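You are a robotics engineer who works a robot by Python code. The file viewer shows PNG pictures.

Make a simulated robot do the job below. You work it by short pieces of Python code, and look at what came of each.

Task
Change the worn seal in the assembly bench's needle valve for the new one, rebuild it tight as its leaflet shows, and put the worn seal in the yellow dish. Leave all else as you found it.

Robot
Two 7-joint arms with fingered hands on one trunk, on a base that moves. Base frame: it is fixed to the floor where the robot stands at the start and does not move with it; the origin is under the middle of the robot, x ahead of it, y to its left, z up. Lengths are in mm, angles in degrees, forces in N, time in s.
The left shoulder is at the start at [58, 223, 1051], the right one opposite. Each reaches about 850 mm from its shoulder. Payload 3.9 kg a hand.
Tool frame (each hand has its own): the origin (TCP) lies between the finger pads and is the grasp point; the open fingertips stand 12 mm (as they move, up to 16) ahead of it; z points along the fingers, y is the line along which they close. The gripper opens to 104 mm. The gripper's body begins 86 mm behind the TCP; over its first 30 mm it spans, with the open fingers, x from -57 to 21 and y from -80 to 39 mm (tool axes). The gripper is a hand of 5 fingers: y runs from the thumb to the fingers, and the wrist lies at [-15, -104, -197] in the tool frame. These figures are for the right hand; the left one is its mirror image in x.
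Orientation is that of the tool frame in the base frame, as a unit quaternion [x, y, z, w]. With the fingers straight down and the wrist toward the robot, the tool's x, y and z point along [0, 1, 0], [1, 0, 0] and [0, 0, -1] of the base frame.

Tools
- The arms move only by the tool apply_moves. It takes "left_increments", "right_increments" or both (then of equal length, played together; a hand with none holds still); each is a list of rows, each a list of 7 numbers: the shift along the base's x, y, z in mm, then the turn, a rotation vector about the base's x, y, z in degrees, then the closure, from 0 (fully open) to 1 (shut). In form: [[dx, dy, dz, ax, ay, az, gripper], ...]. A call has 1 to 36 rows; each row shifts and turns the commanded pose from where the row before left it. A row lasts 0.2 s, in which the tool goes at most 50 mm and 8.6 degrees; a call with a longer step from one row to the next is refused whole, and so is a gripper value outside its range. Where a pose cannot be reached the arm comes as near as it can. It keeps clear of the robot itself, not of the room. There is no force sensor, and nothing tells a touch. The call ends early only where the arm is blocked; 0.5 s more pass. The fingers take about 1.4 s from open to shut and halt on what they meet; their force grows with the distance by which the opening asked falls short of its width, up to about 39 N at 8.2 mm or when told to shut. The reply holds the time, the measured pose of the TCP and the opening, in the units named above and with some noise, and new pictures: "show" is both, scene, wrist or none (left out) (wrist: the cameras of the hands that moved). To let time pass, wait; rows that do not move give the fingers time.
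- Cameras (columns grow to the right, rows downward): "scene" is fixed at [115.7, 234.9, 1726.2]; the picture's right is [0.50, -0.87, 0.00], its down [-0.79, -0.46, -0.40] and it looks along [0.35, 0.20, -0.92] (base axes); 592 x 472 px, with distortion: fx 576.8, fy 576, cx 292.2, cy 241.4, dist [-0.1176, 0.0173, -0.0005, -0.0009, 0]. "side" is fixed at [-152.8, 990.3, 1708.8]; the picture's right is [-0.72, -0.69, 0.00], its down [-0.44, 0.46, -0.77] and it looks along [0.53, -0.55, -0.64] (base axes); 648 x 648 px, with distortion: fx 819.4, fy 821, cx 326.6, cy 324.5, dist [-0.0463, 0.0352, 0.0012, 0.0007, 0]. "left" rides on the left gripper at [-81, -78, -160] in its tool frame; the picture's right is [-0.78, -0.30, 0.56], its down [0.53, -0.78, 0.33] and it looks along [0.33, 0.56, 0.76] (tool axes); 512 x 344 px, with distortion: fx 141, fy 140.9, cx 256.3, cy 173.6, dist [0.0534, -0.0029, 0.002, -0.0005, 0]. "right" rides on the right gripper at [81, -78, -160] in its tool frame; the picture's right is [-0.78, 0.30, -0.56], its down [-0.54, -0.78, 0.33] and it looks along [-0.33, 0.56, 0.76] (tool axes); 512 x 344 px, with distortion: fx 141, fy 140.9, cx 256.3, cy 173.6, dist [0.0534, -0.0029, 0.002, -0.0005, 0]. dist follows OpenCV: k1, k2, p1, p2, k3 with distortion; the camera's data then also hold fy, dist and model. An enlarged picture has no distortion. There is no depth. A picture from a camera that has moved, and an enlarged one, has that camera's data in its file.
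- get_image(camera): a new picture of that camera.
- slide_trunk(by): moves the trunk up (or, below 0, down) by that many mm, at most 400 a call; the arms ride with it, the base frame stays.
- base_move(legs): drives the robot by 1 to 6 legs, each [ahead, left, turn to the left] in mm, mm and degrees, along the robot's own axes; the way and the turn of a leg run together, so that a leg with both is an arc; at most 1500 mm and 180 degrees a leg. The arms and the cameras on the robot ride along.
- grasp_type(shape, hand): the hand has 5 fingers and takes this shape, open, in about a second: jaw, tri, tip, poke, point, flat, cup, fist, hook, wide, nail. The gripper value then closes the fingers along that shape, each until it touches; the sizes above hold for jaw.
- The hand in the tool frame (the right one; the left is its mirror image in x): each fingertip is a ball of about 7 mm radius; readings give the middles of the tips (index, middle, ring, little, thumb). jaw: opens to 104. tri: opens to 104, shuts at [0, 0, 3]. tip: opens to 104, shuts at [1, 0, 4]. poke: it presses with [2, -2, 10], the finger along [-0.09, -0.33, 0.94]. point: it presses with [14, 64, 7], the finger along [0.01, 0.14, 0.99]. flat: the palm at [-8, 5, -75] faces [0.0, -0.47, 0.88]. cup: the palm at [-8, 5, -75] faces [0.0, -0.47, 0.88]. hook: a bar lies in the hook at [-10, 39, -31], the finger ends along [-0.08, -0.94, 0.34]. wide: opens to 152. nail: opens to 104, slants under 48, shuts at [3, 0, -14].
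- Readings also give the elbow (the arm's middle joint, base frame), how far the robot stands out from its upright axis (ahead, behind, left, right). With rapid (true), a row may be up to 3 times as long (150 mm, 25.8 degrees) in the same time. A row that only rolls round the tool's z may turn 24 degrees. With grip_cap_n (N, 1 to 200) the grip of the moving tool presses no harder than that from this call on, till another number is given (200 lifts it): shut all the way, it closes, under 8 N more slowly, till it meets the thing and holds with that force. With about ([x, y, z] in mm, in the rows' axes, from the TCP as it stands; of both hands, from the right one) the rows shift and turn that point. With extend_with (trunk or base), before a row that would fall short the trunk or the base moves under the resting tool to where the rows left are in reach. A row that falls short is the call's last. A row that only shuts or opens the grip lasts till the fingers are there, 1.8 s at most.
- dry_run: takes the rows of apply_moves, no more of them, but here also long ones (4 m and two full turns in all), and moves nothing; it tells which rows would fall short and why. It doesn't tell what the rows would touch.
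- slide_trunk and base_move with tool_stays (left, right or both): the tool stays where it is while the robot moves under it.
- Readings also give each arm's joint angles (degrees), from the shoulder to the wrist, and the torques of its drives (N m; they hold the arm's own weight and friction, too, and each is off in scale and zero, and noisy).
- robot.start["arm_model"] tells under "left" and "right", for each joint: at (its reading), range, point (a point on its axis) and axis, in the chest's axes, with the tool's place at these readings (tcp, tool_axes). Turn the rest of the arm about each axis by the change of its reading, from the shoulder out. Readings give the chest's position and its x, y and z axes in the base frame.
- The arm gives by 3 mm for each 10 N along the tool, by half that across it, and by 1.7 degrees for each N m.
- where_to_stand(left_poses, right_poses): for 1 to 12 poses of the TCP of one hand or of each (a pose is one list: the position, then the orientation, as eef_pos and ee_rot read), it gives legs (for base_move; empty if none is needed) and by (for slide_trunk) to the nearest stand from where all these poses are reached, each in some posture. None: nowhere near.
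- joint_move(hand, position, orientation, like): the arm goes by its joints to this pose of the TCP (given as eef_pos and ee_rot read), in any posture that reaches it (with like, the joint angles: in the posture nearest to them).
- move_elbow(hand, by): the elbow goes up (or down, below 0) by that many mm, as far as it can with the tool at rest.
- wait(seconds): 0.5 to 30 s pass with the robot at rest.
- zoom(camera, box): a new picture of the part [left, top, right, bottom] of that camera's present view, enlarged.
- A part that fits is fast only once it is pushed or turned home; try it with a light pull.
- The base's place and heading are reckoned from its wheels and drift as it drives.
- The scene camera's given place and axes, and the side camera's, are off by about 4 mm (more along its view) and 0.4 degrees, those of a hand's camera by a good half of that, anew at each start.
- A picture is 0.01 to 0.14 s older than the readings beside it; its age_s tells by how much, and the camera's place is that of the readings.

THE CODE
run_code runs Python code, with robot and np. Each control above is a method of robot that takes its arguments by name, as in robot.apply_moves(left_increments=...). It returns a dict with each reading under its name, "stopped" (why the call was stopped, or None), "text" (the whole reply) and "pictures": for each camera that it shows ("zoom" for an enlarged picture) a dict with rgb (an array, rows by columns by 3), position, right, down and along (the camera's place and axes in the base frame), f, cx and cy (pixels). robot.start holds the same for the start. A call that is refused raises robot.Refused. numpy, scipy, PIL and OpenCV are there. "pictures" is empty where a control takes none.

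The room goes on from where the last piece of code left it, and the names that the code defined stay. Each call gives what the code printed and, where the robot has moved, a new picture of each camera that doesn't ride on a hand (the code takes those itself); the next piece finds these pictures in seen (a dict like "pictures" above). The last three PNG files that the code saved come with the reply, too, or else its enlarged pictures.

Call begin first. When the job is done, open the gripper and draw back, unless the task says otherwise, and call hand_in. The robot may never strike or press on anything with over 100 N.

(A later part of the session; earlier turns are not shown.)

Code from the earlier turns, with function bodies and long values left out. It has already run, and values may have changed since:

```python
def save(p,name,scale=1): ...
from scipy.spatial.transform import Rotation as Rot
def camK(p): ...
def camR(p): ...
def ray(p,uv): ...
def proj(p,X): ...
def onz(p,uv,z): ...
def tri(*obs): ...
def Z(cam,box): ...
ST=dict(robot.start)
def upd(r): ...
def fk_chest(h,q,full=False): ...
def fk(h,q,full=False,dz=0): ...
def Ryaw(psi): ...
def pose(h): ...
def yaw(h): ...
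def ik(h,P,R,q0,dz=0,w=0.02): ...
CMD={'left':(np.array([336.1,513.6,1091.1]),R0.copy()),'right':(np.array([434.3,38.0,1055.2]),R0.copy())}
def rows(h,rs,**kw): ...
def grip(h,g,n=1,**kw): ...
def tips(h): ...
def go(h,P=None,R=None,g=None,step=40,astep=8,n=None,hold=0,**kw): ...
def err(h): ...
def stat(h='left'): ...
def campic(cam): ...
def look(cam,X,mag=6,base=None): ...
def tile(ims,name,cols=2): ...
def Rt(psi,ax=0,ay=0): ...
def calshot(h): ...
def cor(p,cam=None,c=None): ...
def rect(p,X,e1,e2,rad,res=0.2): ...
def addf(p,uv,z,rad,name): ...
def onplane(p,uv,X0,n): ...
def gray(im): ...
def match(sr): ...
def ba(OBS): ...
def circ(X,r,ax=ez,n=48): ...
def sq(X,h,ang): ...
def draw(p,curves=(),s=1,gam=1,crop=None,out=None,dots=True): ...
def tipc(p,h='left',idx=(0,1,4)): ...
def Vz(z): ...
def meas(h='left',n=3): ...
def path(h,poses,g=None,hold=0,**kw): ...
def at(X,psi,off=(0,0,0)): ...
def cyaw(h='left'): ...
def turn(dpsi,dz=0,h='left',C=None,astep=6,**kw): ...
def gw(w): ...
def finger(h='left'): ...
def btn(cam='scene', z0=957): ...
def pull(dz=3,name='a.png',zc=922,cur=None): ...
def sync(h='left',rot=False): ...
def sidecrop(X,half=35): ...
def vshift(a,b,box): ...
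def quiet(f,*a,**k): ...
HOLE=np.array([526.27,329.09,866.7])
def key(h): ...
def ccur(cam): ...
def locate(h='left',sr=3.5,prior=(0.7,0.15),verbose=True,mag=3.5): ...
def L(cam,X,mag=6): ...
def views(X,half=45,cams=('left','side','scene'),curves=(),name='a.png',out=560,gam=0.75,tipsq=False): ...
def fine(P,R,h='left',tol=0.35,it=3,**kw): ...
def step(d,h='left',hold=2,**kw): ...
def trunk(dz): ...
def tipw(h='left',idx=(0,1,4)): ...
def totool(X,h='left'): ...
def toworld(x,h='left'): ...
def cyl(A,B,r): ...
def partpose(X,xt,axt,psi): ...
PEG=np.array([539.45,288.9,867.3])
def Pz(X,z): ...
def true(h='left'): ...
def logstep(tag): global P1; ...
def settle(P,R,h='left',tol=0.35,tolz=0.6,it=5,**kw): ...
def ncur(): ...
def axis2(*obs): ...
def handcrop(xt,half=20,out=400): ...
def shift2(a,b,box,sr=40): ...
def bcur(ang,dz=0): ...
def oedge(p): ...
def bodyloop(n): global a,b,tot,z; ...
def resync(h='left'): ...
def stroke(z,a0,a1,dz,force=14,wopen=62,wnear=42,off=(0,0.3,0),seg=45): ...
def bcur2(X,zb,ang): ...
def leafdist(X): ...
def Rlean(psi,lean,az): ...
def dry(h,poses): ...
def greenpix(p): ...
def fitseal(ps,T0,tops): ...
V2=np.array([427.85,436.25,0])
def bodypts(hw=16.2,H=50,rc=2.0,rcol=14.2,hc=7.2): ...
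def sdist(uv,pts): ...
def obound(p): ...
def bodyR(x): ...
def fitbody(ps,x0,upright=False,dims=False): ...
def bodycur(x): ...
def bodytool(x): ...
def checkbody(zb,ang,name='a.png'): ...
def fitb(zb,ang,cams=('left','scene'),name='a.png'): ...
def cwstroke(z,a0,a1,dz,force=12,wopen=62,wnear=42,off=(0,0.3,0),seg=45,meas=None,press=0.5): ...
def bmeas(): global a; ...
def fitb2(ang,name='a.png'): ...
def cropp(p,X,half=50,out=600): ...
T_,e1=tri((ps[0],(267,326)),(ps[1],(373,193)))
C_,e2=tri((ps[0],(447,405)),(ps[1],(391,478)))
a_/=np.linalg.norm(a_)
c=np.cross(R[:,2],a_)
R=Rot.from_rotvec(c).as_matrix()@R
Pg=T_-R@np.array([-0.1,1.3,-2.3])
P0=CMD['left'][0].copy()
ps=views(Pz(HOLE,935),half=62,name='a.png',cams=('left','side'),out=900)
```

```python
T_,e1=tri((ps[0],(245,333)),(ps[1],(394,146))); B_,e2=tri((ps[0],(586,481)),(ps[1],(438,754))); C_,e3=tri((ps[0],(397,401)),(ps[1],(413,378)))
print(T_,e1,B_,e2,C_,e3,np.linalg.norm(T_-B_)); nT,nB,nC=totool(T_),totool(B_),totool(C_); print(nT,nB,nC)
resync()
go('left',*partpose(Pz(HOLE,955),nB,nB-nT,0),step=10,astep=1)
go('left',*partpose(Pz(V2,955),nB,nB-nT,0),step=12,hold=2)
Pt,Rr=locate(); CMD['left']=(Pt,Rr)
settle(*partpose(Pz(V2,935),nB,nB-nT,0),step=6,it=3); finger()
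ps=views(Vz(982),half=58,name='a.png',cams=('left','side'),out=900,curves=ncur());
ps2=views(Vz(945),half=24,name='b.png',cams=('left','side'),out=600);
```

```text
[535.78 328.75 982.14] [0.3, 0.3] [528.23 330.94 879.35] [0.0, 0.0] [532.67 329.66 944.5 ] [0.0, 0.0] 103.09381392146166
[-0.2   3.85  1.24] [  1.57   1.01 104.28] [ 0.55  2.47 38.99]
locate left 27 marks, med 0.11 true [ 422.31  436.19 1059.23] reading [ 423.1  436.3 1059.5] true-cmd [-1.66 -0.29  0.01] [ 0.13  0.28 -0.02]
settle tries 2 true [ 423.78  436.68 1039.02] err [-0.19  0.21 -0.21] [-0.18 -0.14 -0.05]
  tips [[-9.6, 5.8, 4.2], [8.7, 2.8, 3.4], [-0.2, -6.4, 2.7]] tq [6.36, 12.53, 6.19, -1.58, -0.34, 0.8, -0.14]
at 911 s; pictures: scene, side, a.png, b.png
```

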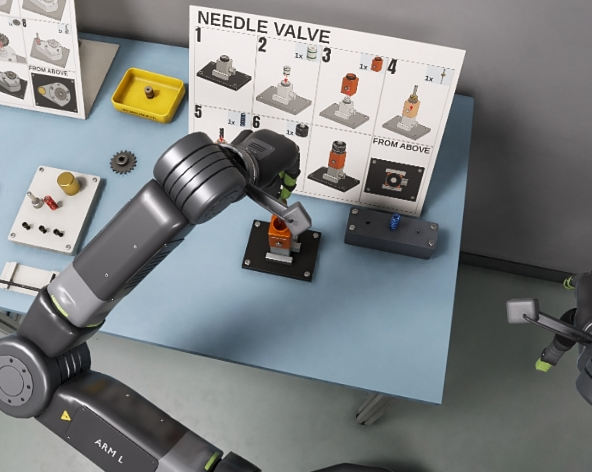

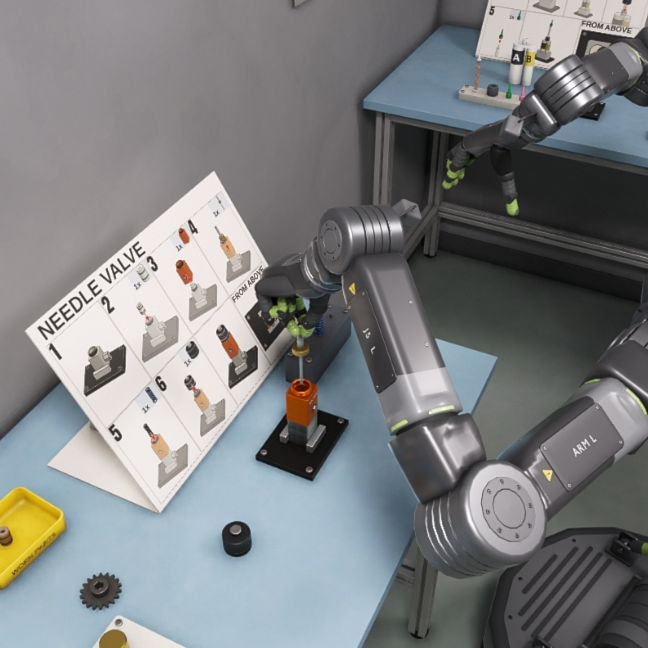

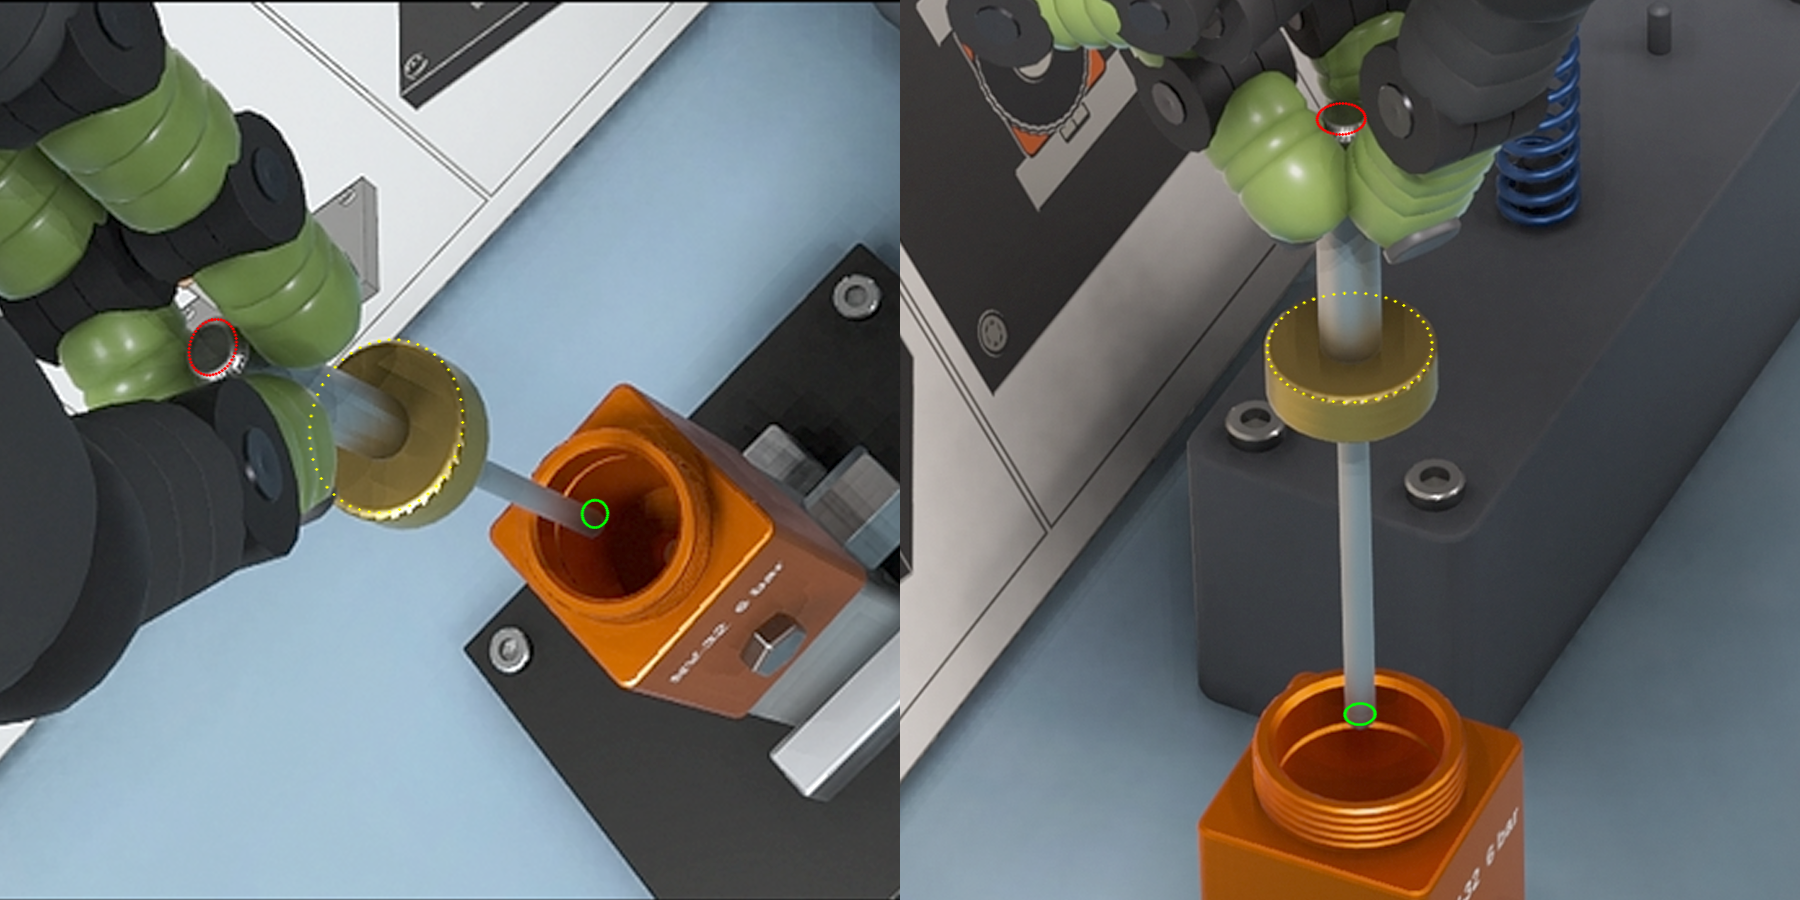

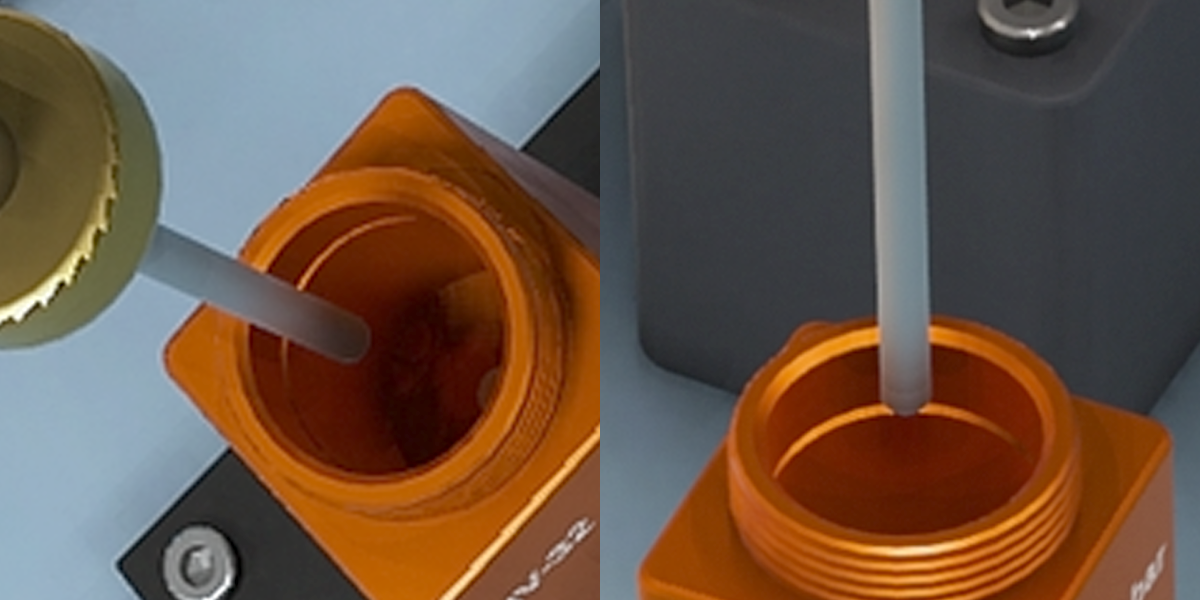

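```python
ax=axis2((ps2[0],(152,248),(349,338)),(ps2[1],(295.5,0),(305,397)))
print(ax(934.5)-V2,ax(965)-V2,toworld(nT)-V2)
nB=totool(ax(934.5)); print(nB)
settle(*partpose(Pz(V2,925),nB,nB-nT,0),step=5,it=4,tol=0.25)
def nline(z0=880,z1=1000): return np.array([Pz(V2,z0),Pz(V2,z1)])
ps2=views(Vz(945),half=24,name='b.png',cams=('left','side'),out=600,curves=[nline(),np.array([toworld(nT),toworld(nB)])]);
```

```text
[ -0.89   0.82 934.5 ] [ -0.85   0.58 965.  ] [  -0.18    0.2  1037.9 ]
[  2.53   0.04 104.54]
settle tries 4 true [ 423.89  436.82 1029.38] err [-0.07  0.34 -0.12] [ 0.17 -0.28 -0.05]
at 915 s; pictures: scene, side, b.png
```

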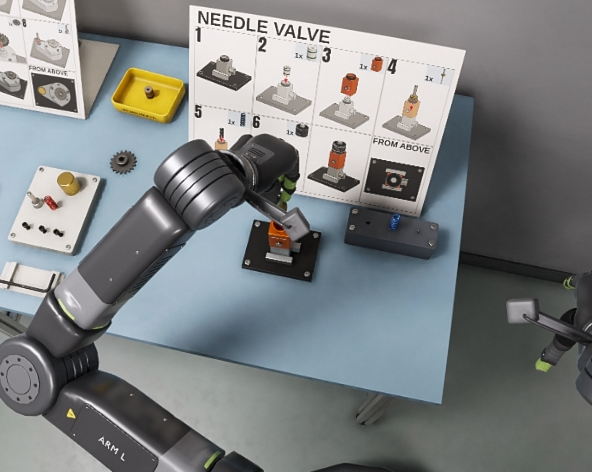

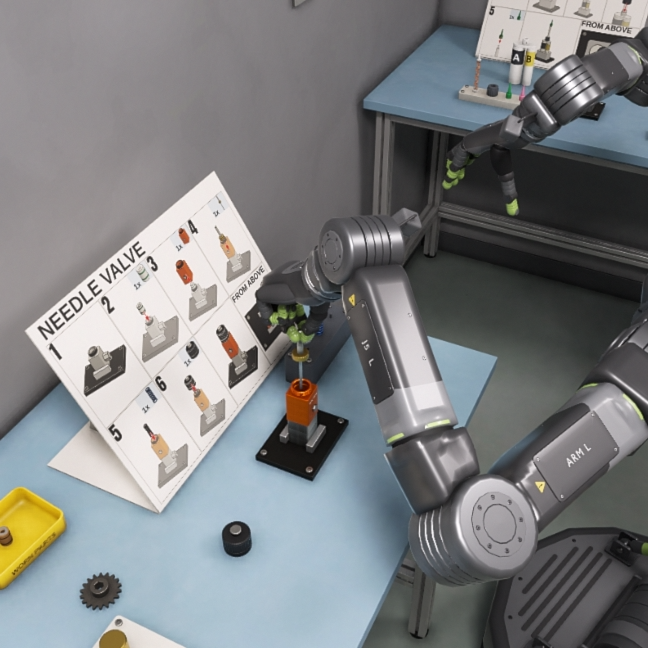

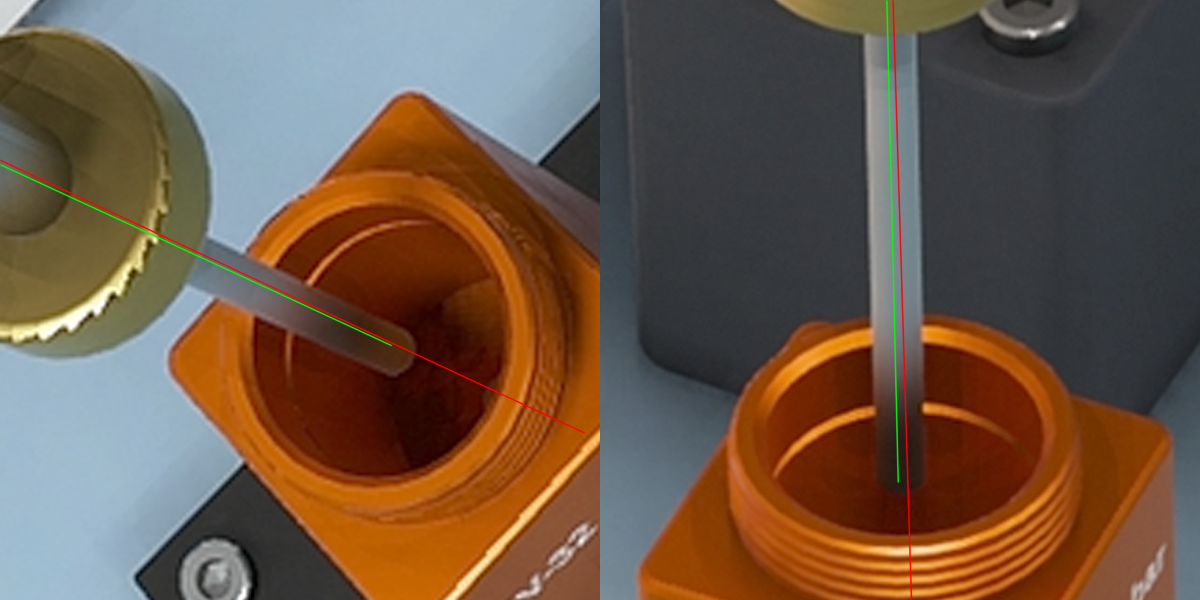

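```python
ax=axis2((ps2[0],(199,262),(391,352)),(ps2[1],(290.5,40),(300.5,470))); print(ax(925)-V2,ax(960)-V2)
e=ax(925)-Pz(V2,925)
P0=CMD['left'][0]-[e[0],e[1],0]
go('left',P0-[0,0,29],step=4,hold=2); locate(); finger()
ps2=views(Vz(945),half=30,name='b.png',cams=('left','side'),out=700,curves=[nline()]);
```

```text
[ -0.13   0.86 925.  ] [ -0.21   0.66 960.  ]
locate left 28 marks, med 0.09 true [ 424.29  437.   1000.91] reading [ 424.3  437.5 1001.3] true-cmd [0.21 1.38 0.42] [ 0.14 -0.3  -0.02]
  tips [[-9.6, 5.8, 4.2], [8.7, 2.8, 3.4], [-0.2, -6.4, 2.7]] tq [6.52, 12.52, 5.61, -0.02, -0.34, 0.79, -0.06]
at 917 s; pictures: scene, side, b.png
```

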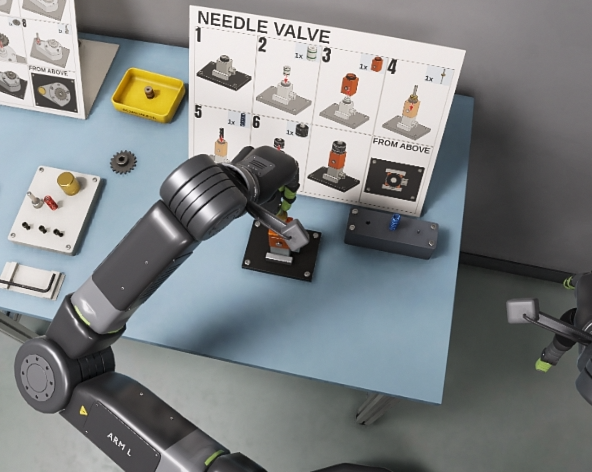

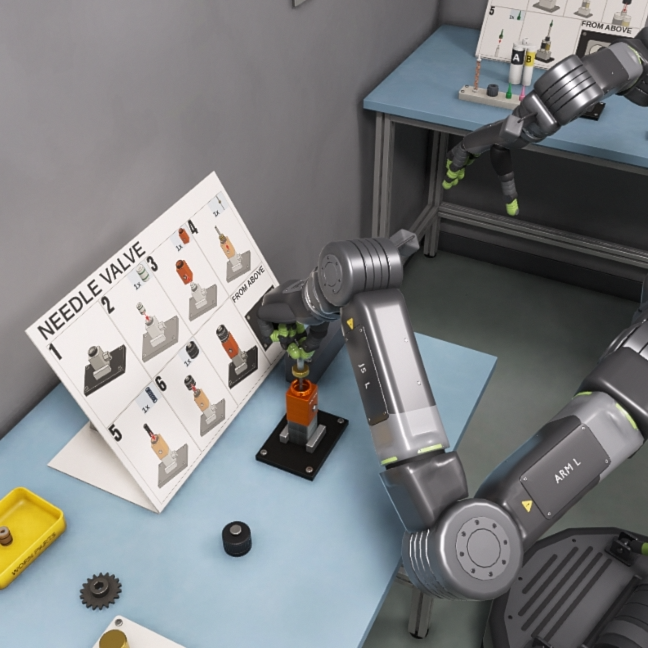

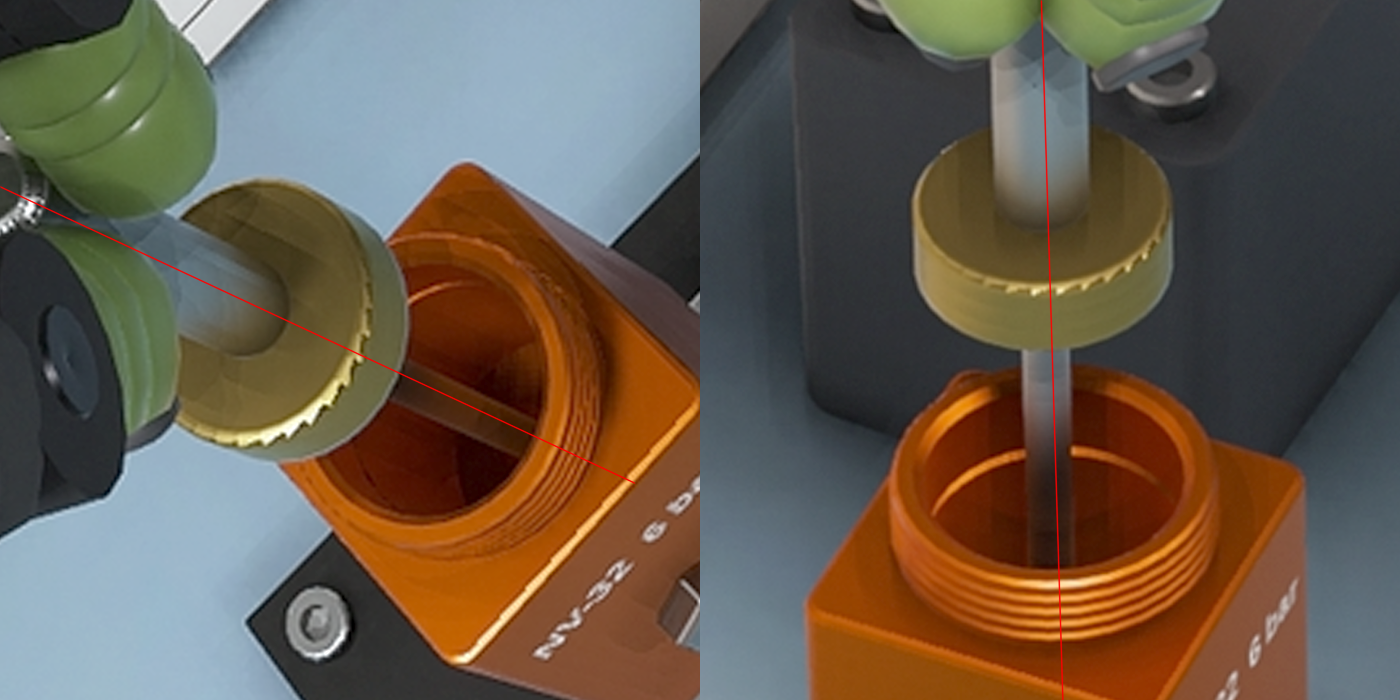

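```python
ax=axis2((ps2[0],(400,383),(525,440)),(ps2[1],(346,360),(352,555))); 
nM=totool(ax(935)); print('mid',ax(935)-V2,'model tip',toworld(nB)-V2)
d=(nM-nT)/np.linalg.norm(nM-nT); nB2=nT+d*np.linalg.norm(nB-nT); print(nB,nB2); nB=(nB+nB2)/2
for k in range(5):
    e=(toworld(nB)-V2)[:2]; print('tip err',e,toworld(nB)[2])
    if np.linalg.norm(e)<0.35: break
    P=CMD['left'][0]-[0.85*e[0],0.85*e[1],0]; go('left',P+[0,0,3],n=1); go('left',P,n=2,hold=2); locate(verbose=False)
h0=handcrop(nC); P0=CMD['left'][0].copy(); ztip=toworld(nB)[2]; ims=[h0]
for zz in (891,888.5,886,882):
    go('left',P0-[0,0,ztip-zz],step=1.5,hold=2); h1=handcrop(nC); s=shift2(h0,h1,(200,130,300,290)); ims.append(h1); print(zz,s,ST['left_joint torques'][:4]); finger()
    if np.hypot(s[0],s[1])>0.9: break
locate(); tile(ims,'a.png',5)
ps2=views(Vz(945),half=30,name='b.png',cams=('left','side'),out=600,curves=[nline()]);
```

```text
mid [ -0.18   0.88 935.  ] model tip [  0.88   0.77 896.44]
[  2.53   0.04 104.54] [  2.85  -1.33 104.47]
tip err [0.19 0.93] 896.4447222934772
tip err [-1.18 -0.36] 896.4620235245688
tip err [ 0.52 -0.51] 896.2617629609808
tip err [ 0.27 -0.13] 896.2599236737968
891 (0.0, 0.1, 0.98) [6.1, 12.43, 5.54, -0.54]
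  tips [[-9.6, 5.8, 4.2], [8.7, 2.8, 3.4], [-0.6, -7.1, 3.3]] tq [6.1, 12.43, 5.54, -0.54, -0.38, 0.85, -0.04]
888.5 (0.0, 0.1, 0.96) [6.19, 12.28, 5.63, -0.23]
  tips [[-9.6, 5.8, 4.2], [8.7, 2.8, 3.4], [-0.6, -7.1, 3.3]] tq [6.19, 12.28, 5.63, -0.23, -0.39, 0.8, -0.07]
886 (0.1, 0.1, 0.96) [6.62, 12.18, 5.71, -0.2]
  tips [[-9.6, 5.8, 4.2], [8.7, 2.8, 3.4], [-0.6, -7.1, 3.3]] tq [6.62, 12.18, 5.71, -0.2, -0.39, 0.73, -0.07]
882 (0.1, 0.1, 0.94) [6.16, 12.29, 5.54, 0.08]
  tips [[-9.6, 5.8, 4.2], [8.7, 2.8, 3.4], [-0.6, -7.1, 3.3]] tq [6.16, 12.29, 5.54, 0.08, -0.45, 0.87, -0.02]
locate left 28 marks, med 0.10 true [424.55 436.19 986.51] reading [423.9 435.9 988. ] true-cmd [0.06 0.62 0.28] [ 0.15 -0.35 -0.04]
at 926 s; pictures: scene, side, a.png, b.png
```

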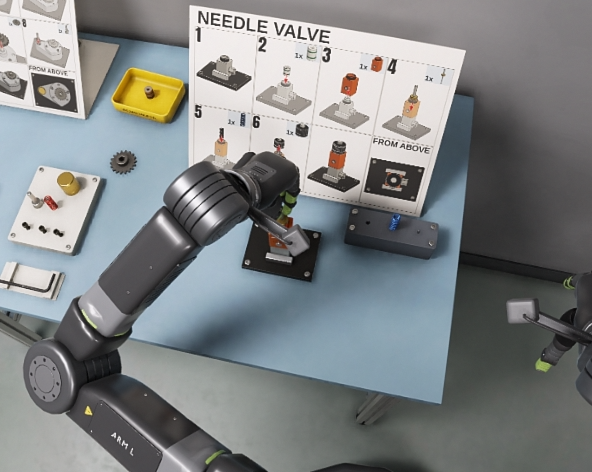

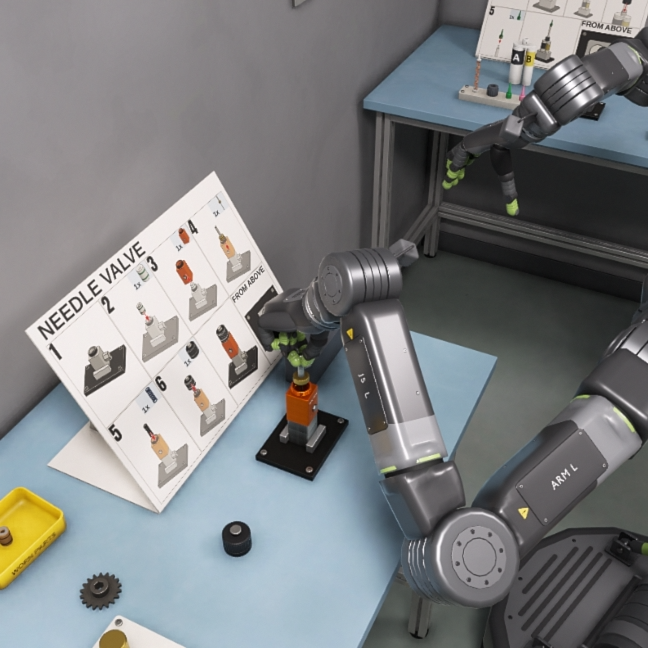

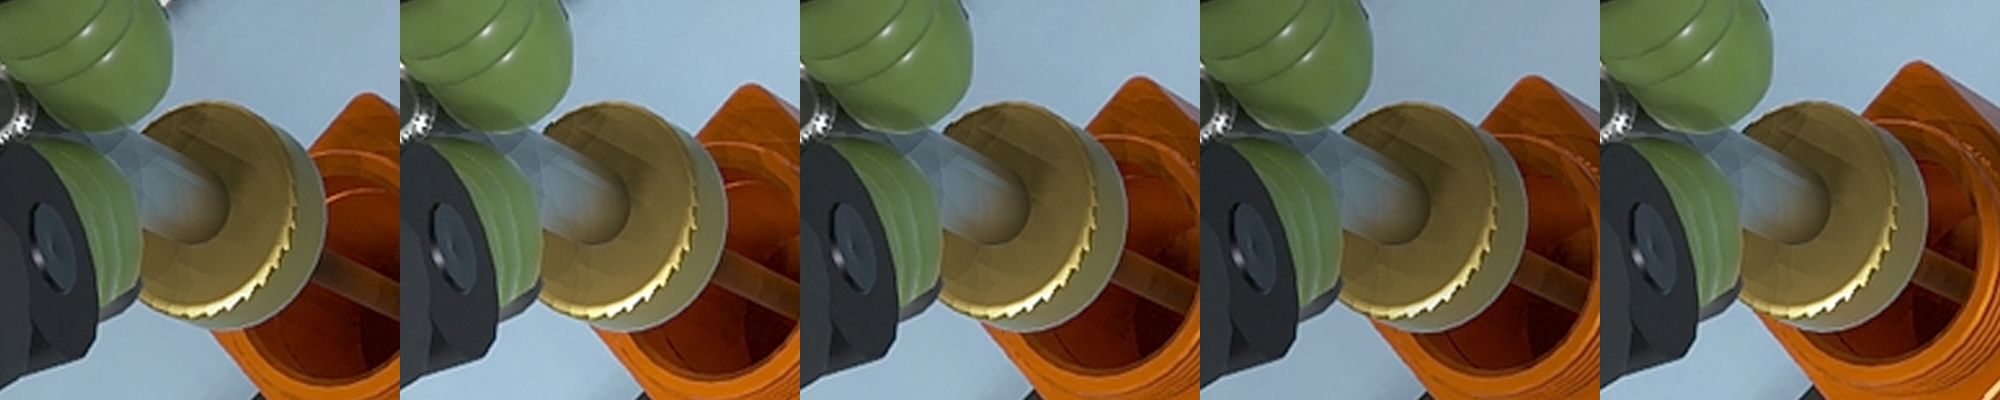

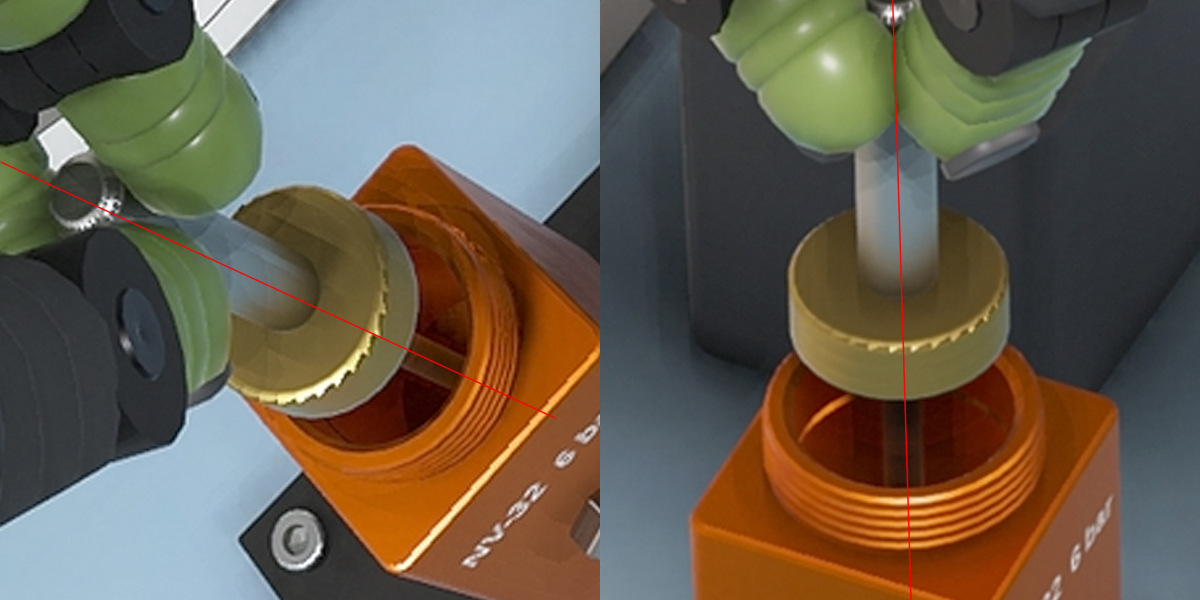

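```python
resync(); P0=CMD['left'][0]+[-0.35,-0.15,0]; ztop=toworld(nT)[2]; print(ztop)
h0=handcrop(nT,half=20); ims=[h0]
for zz in (978,974,971,968,964,960,956,952,949,946.5):
    go('left',P0-[0,0,ztop-zz],step=2,hold=2); h1=handcrop(nT,half=20); s=shift2(h0,h1,(165,165,240,240)); ims.append(h1); print(zz,s,ST['left_joint torques'][:4],tips('left')[[0,1,4]].tolist())
    if np.hypot(s[0],s[1])>0.9: break
locate()
ps2=views(Vz(938),half=26,name='b.png',cams=('left','side'),out=600,curves=[circ(Vz(944),3)]);
```

```text
985.4483734341779
978 (0.0, 0.0, 0.99) [6.53, 12.53, 5.33, 0.16] [[-9.6, 5.8, 4.2], [8.7, 2.8, 3.4], [-0.6, -7.1, 3.3]]
974 (0.0, 0.0, 0.99) [6.63, 12.02, 5.32, 0.11] [[-9.6, 5.8, 4.2], [8.7, 2.8, 3.4], [-0.6, -7.1, 3.3]]
971 (-0.1, 0.0, 0.92) [7.11, 12.32, 5.34, 0.57] [[-9.6, 5.8, 4.2], [8.7, 2.8, 3.4], [-0.6, -7.1, 3.3]]
968 (-0.5, -0.7, 0.88) [6.33, 12.09, 5.07, 0.41] [[-9.6, 5.8, 4.2], [8.7, 2.8, 3.4], [0.3, -5.9, 2.8]]
964 (-0.8, -0.9, 0.81) [6.38, 11.79, 4.97, 0.29] [[-8.7, 6.1, 3.6], [8.7, 2.8, 3.4], [0.1, -5.2, 1.3]]
locate left 27 marks, med 0.11 true [423.95 435.81 965.48] reading [423.6 435.4 965.5] true-cmd [-0.25 -0.24  0.41] [ 0.14 -0.27 -0.03]
at 931 s; pictures: scene, side, b.png
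```

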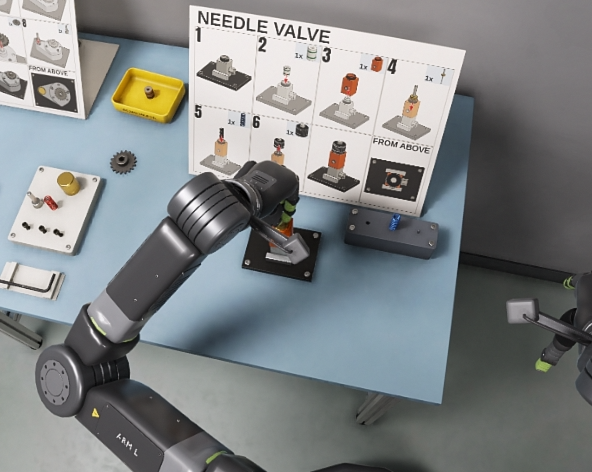

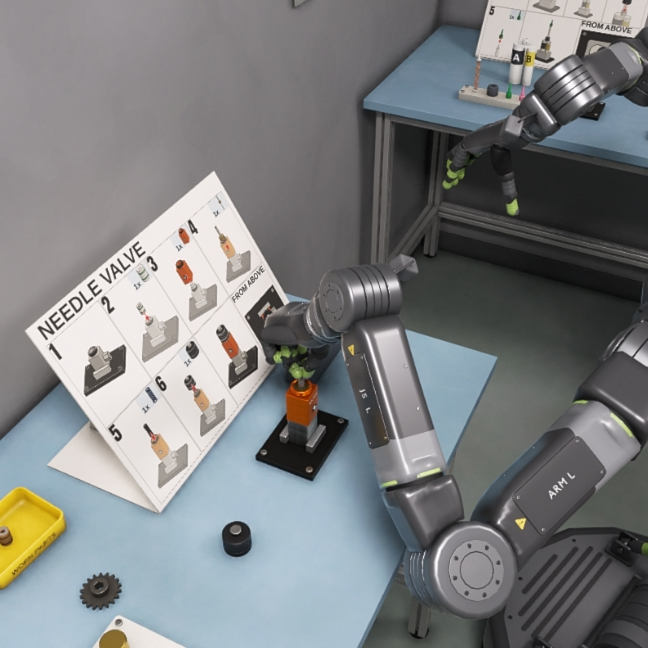

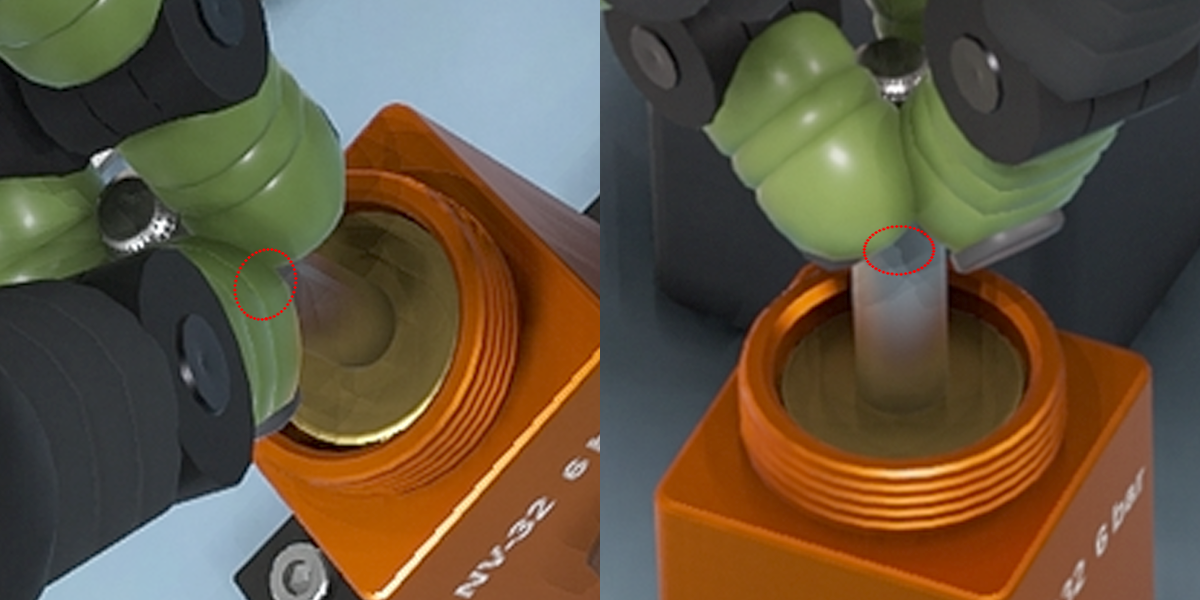

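```python
h0=handcrop(nT,half=20); P0=CMD['left'][0]+[0.2,0.2,0]; ztop=toworld(nT)[2]+0.6
for zz in (961,958,955,952,949,946.5):
    go('left',P0-[0,0,ztop-zz],step=2,hold=2); h1=handcrop(nT,half=20); s=shift2(h0,h1,(160,160,235,235)); print(zz,s,ST['left_joint torques'][:4],tips('left')[[0,1,4]].tolist())
    if np.hypot(s[0],s[1])>1.3: break
locate()
ps2=views(Vz(938),half=26,name='b.png',cams=('left','side'),out=600,curves=[circ(Vz(944),3)]);
```

```text
961 (-0.1, -0.2, 0.97) [6.51, 11.73, 5.33, 0.72] [[-8.5, 4.0, 3.8], [8.2, 0.4, 2.2], [0.1, -5.2, 1.3]]
958 (-0.2, -0.1, 0.96) [6.48, 11.66, 5.5, 0.66] [[-8.5, 4.0, 3.8], [9.3, 0.9, 2.6], [0.1, -5.2, 1.3]]
955 (-0.1, -0.3, 0.95) [6.55, 11.72, 5.2, 0.6] [[-8.5, 4.0, 3.8], [9.3, 0.9, 2.6], [0.1, -5.2, 1.3]]
952 (-0.2, -0.3, 0.95) [6.18, 11.68, 5.53, 0.39] [[-8.5, 4.0, 3.8], [9.3, 0.9, 2.6], [0.1, -5.2, 1.3]]
949 (-0.2, -0.4, 0.94) [6.2, 12.14, 5.27, 0.68] [[-8.5, 4.0, 3.8], [9.3, 0.9, 2.6], [0.1, -5.2, 1.3]]
946.5 (-0.3, -0.4, 0.95) [6.04, 11.27, 5.13, 0.77] [[-8.5, 4.0, 3.8], [9.3, 0.9, 2.6], [0.1, -5.2, 1.3]]
locate left 27 marks, med 0.10 true [423.57 436.17 947.77] reading [423.9 436.1 948.2] true-cmd [-0.83 -0.08  1.21] [ 0.11 -0.35 -0.05]
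at 937 s; pictures: scene, side, b.png
```

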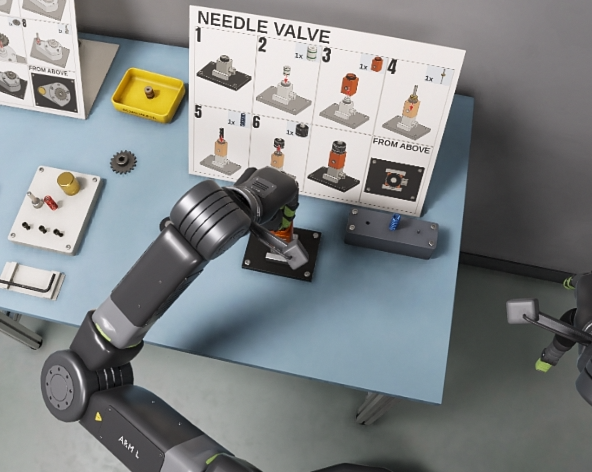

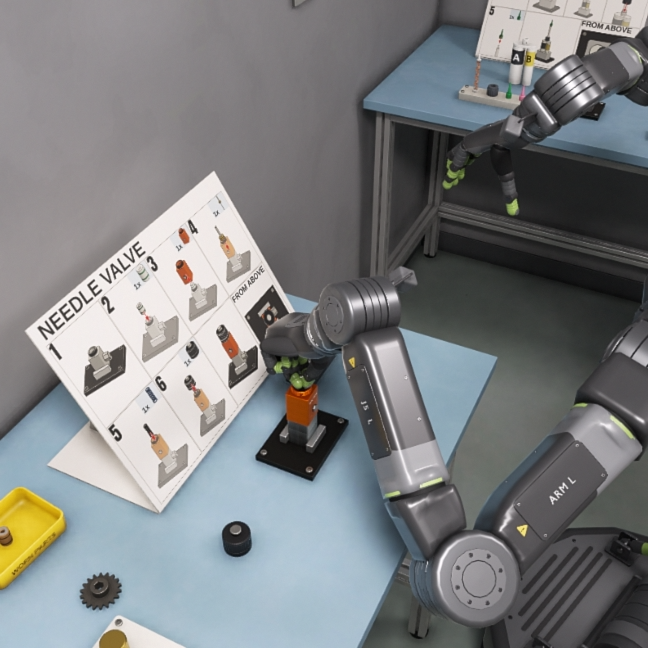

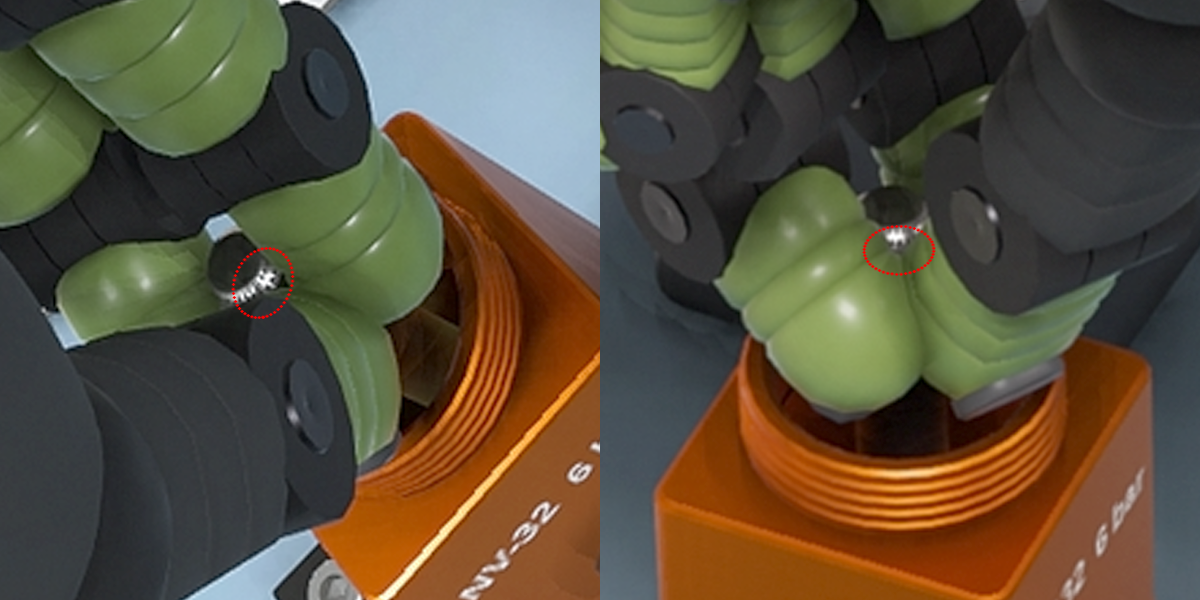

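```python
grip('left',gw(22),4); finger(); go('left',CMD['left'][0]+[0,0,25],step=5,hold=2); locate()
ps2=views(Vz(935),half=24,name='b.png',cams=('left','side'),out=600,curves=[circ(Vz(944),3)]);
```

```text
tips [[-8.8, 18.4, 4.5], [9.4, 17.9, 4.2], [0.7, -19.4, 3.2]] tq [6.26, 11.74, 5.59, 0.67, -0.31, 0.72, -0.07]
locate left 26 marks, med 0.10 true [424.82 436.41 971.62] reading [424.7 435.3 972.3] true-cmd [0.42 0.17 0.06] [ 0.16 -0.29 -0.01]
at 940 s; pictures: scene, side, b.png
```

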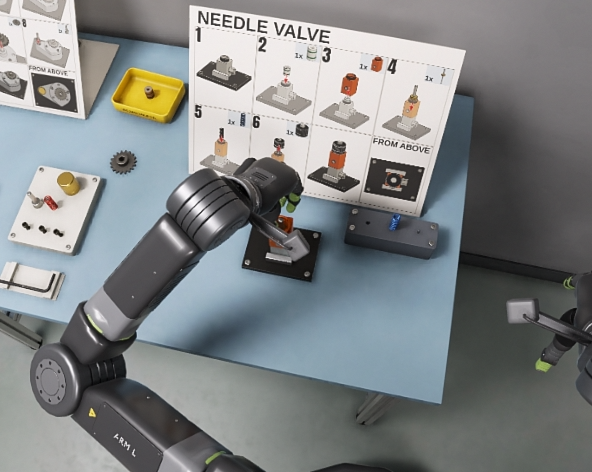

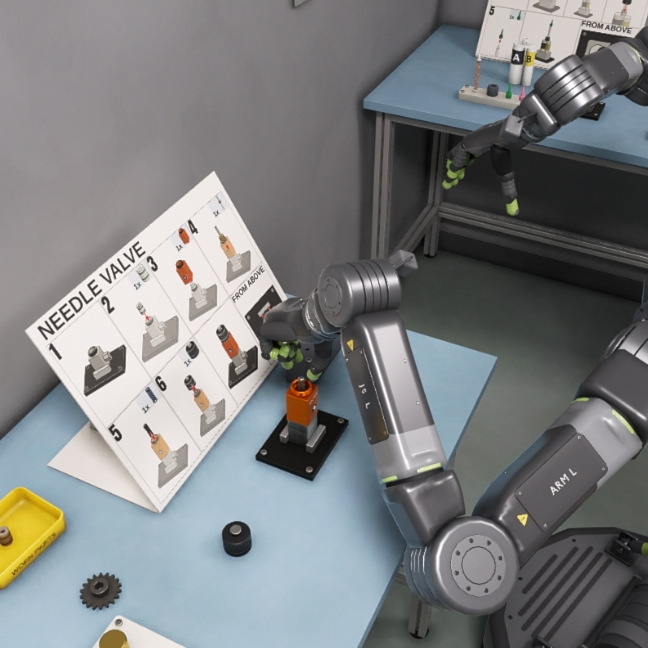

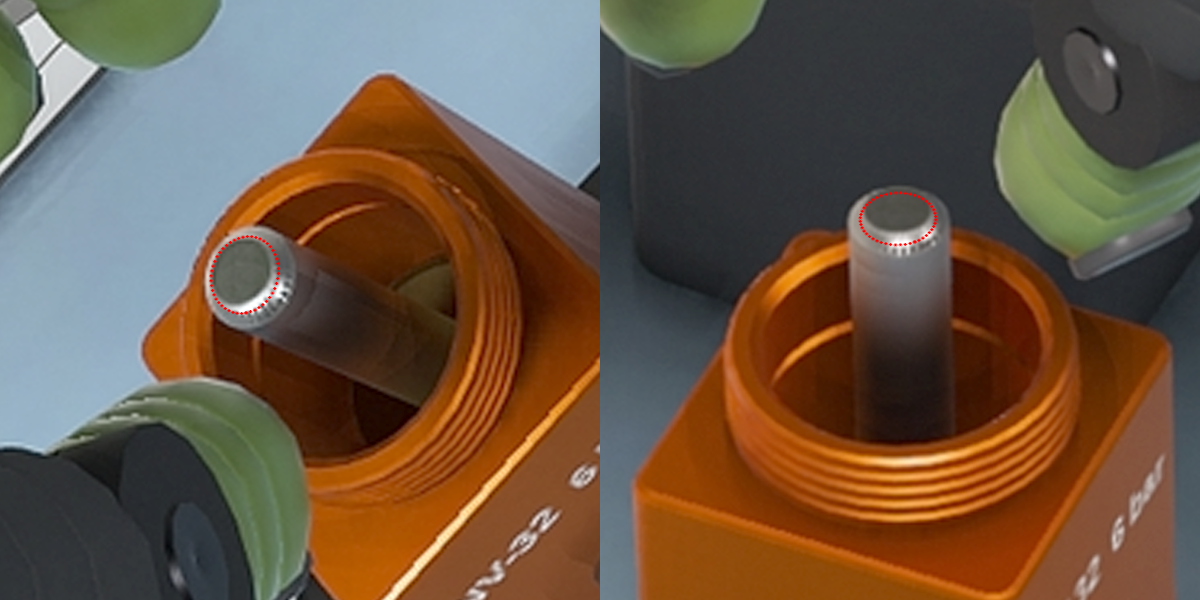

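```python
go('left',CMD['left'][0]+[0,0,20],0,step=10)
go('left',Pz(PEG,990),0,g=gw(28),step=22)
go('left',Pz(PEG,935),0,step=12,hold=2); Pt,Rr=locate(); CMD['left']=(Pt,CMD['left'][1]); print(ST['left_elbow'])
ps=views(Pz(PEG,890),half=30,name='a.png',cams=('left','side'),curves=[circ(Pz(PEG,868.3),6.4),circ(Pz(PEG,906),6.4)],out=620);
```

```text
locate left 10 marks, med 0.06 true [540.7  290.14 935.14] reading [540.5 290.4 935.7] true-cmd [1.25 1.24 0.14] [-0.   -0.28  0.04]
[194.4, 457.2, 1240.4]
at 945 s; pictures: scene, side, a.png
```

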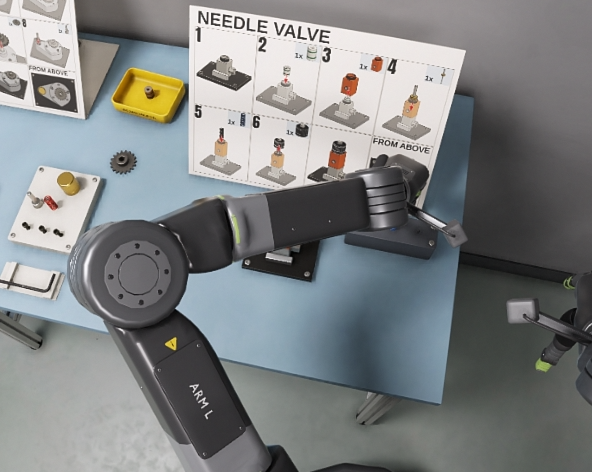

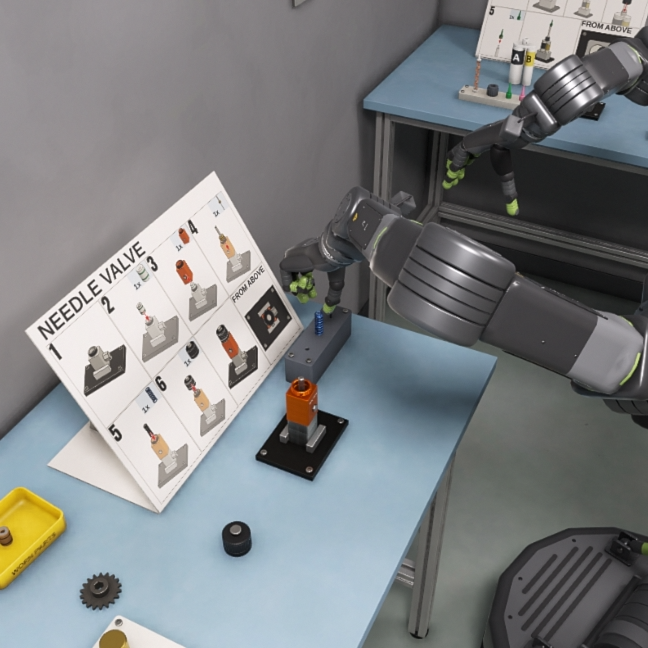

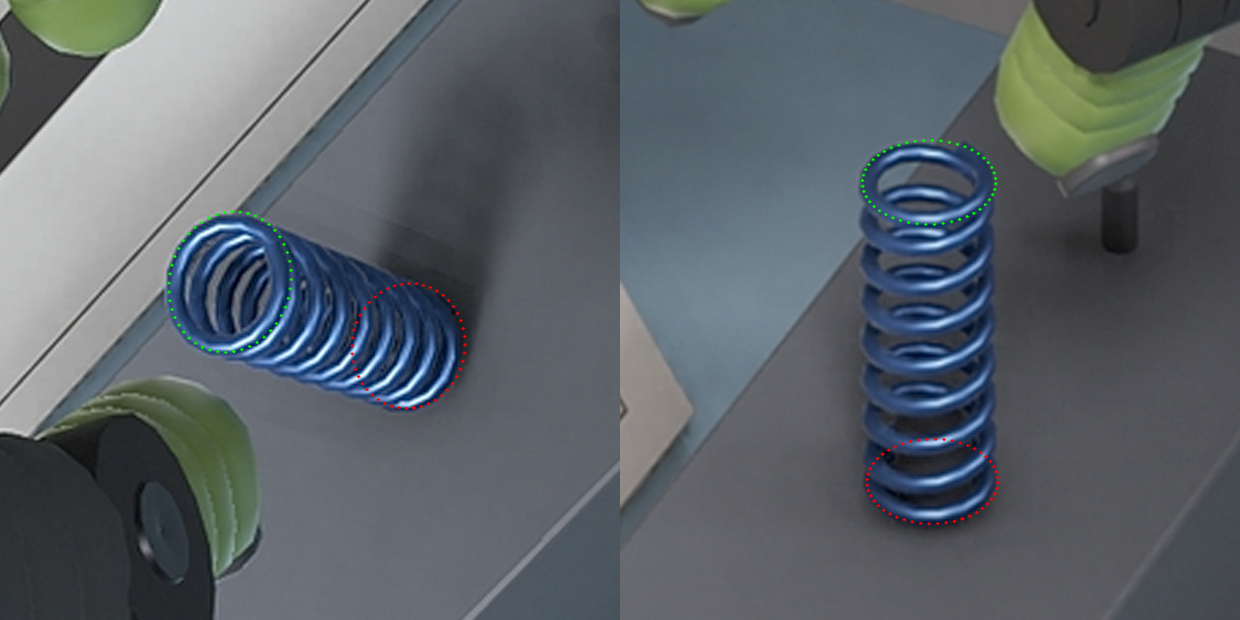

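```python
SP=np.array([539.4,289.1,0])
settle(*at(Pz(SP,904),0,(0.2,1.2,0)),step=6,it=4)
grip('left',1,11,grip_cap_n=5); finger(); locate()
views(Pz(PEG,890),half=30,name='b.png',cams=('left','side'),curves=[circ(Pz(PEG,868.3),6.4),circ(Pz(PEG,906),6.4)],out=500)
go('left',CMD['left'][0]+[0,0,16],step=2.5,hold=1); finger()
go('left',CMD['left'][0]+[0,0,90],step=12)
go('left',*at(Pz(V2,1010),0,(0,1.2,0)),step=16)
go('left',*at(Pz(V2,992),0,(0,1.2,0)),step=6,hold=3); print(resync()); finger()
ps=views(Vz(965),half=36,name='a.png',cams=('left','side'),out=760);
```

```text
settle tries 4 true [538.57 288.86 903.82] err [ 0.37 -0.04 -0.18] [-0.11 -0.26 -0.03]
  tips [[-9.8, 6.2, 3.5], [9.3, 10.0, 3.8], [-0.6, -12.2, 3.1]] tq [11.66, 6.0, 5.3, -3.36, -0.51, 0.3, -0.09]
locate left 6 marks, med 0.12 true [538.78 289.03 903.92] reading [538.2 288.5 903.4] true-cmd [ 0.58  0.13 -0.08] [-0.03 -0.34  0.02]
  tips [[-9.8, 6.2, 3.5], [9.3, 10.0, 3.8], [-0.6, -12.2, 3.1]] tq [11.22, 6.47, 5.6, -3.68, -0.41, 0.33, -0.1]
[-1.02  0.07 -0.17]
  tips [[-9.8, 6.2, 3.5], [8.8, 9.5, 4.0], [-0.6, -12.2, 3.1]] tq [6.82, 11.94, 5.64, -0.7, -0.33, 0.74, -0.07]
at 961 s; pictures: scene, side, b.png, a.png
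```

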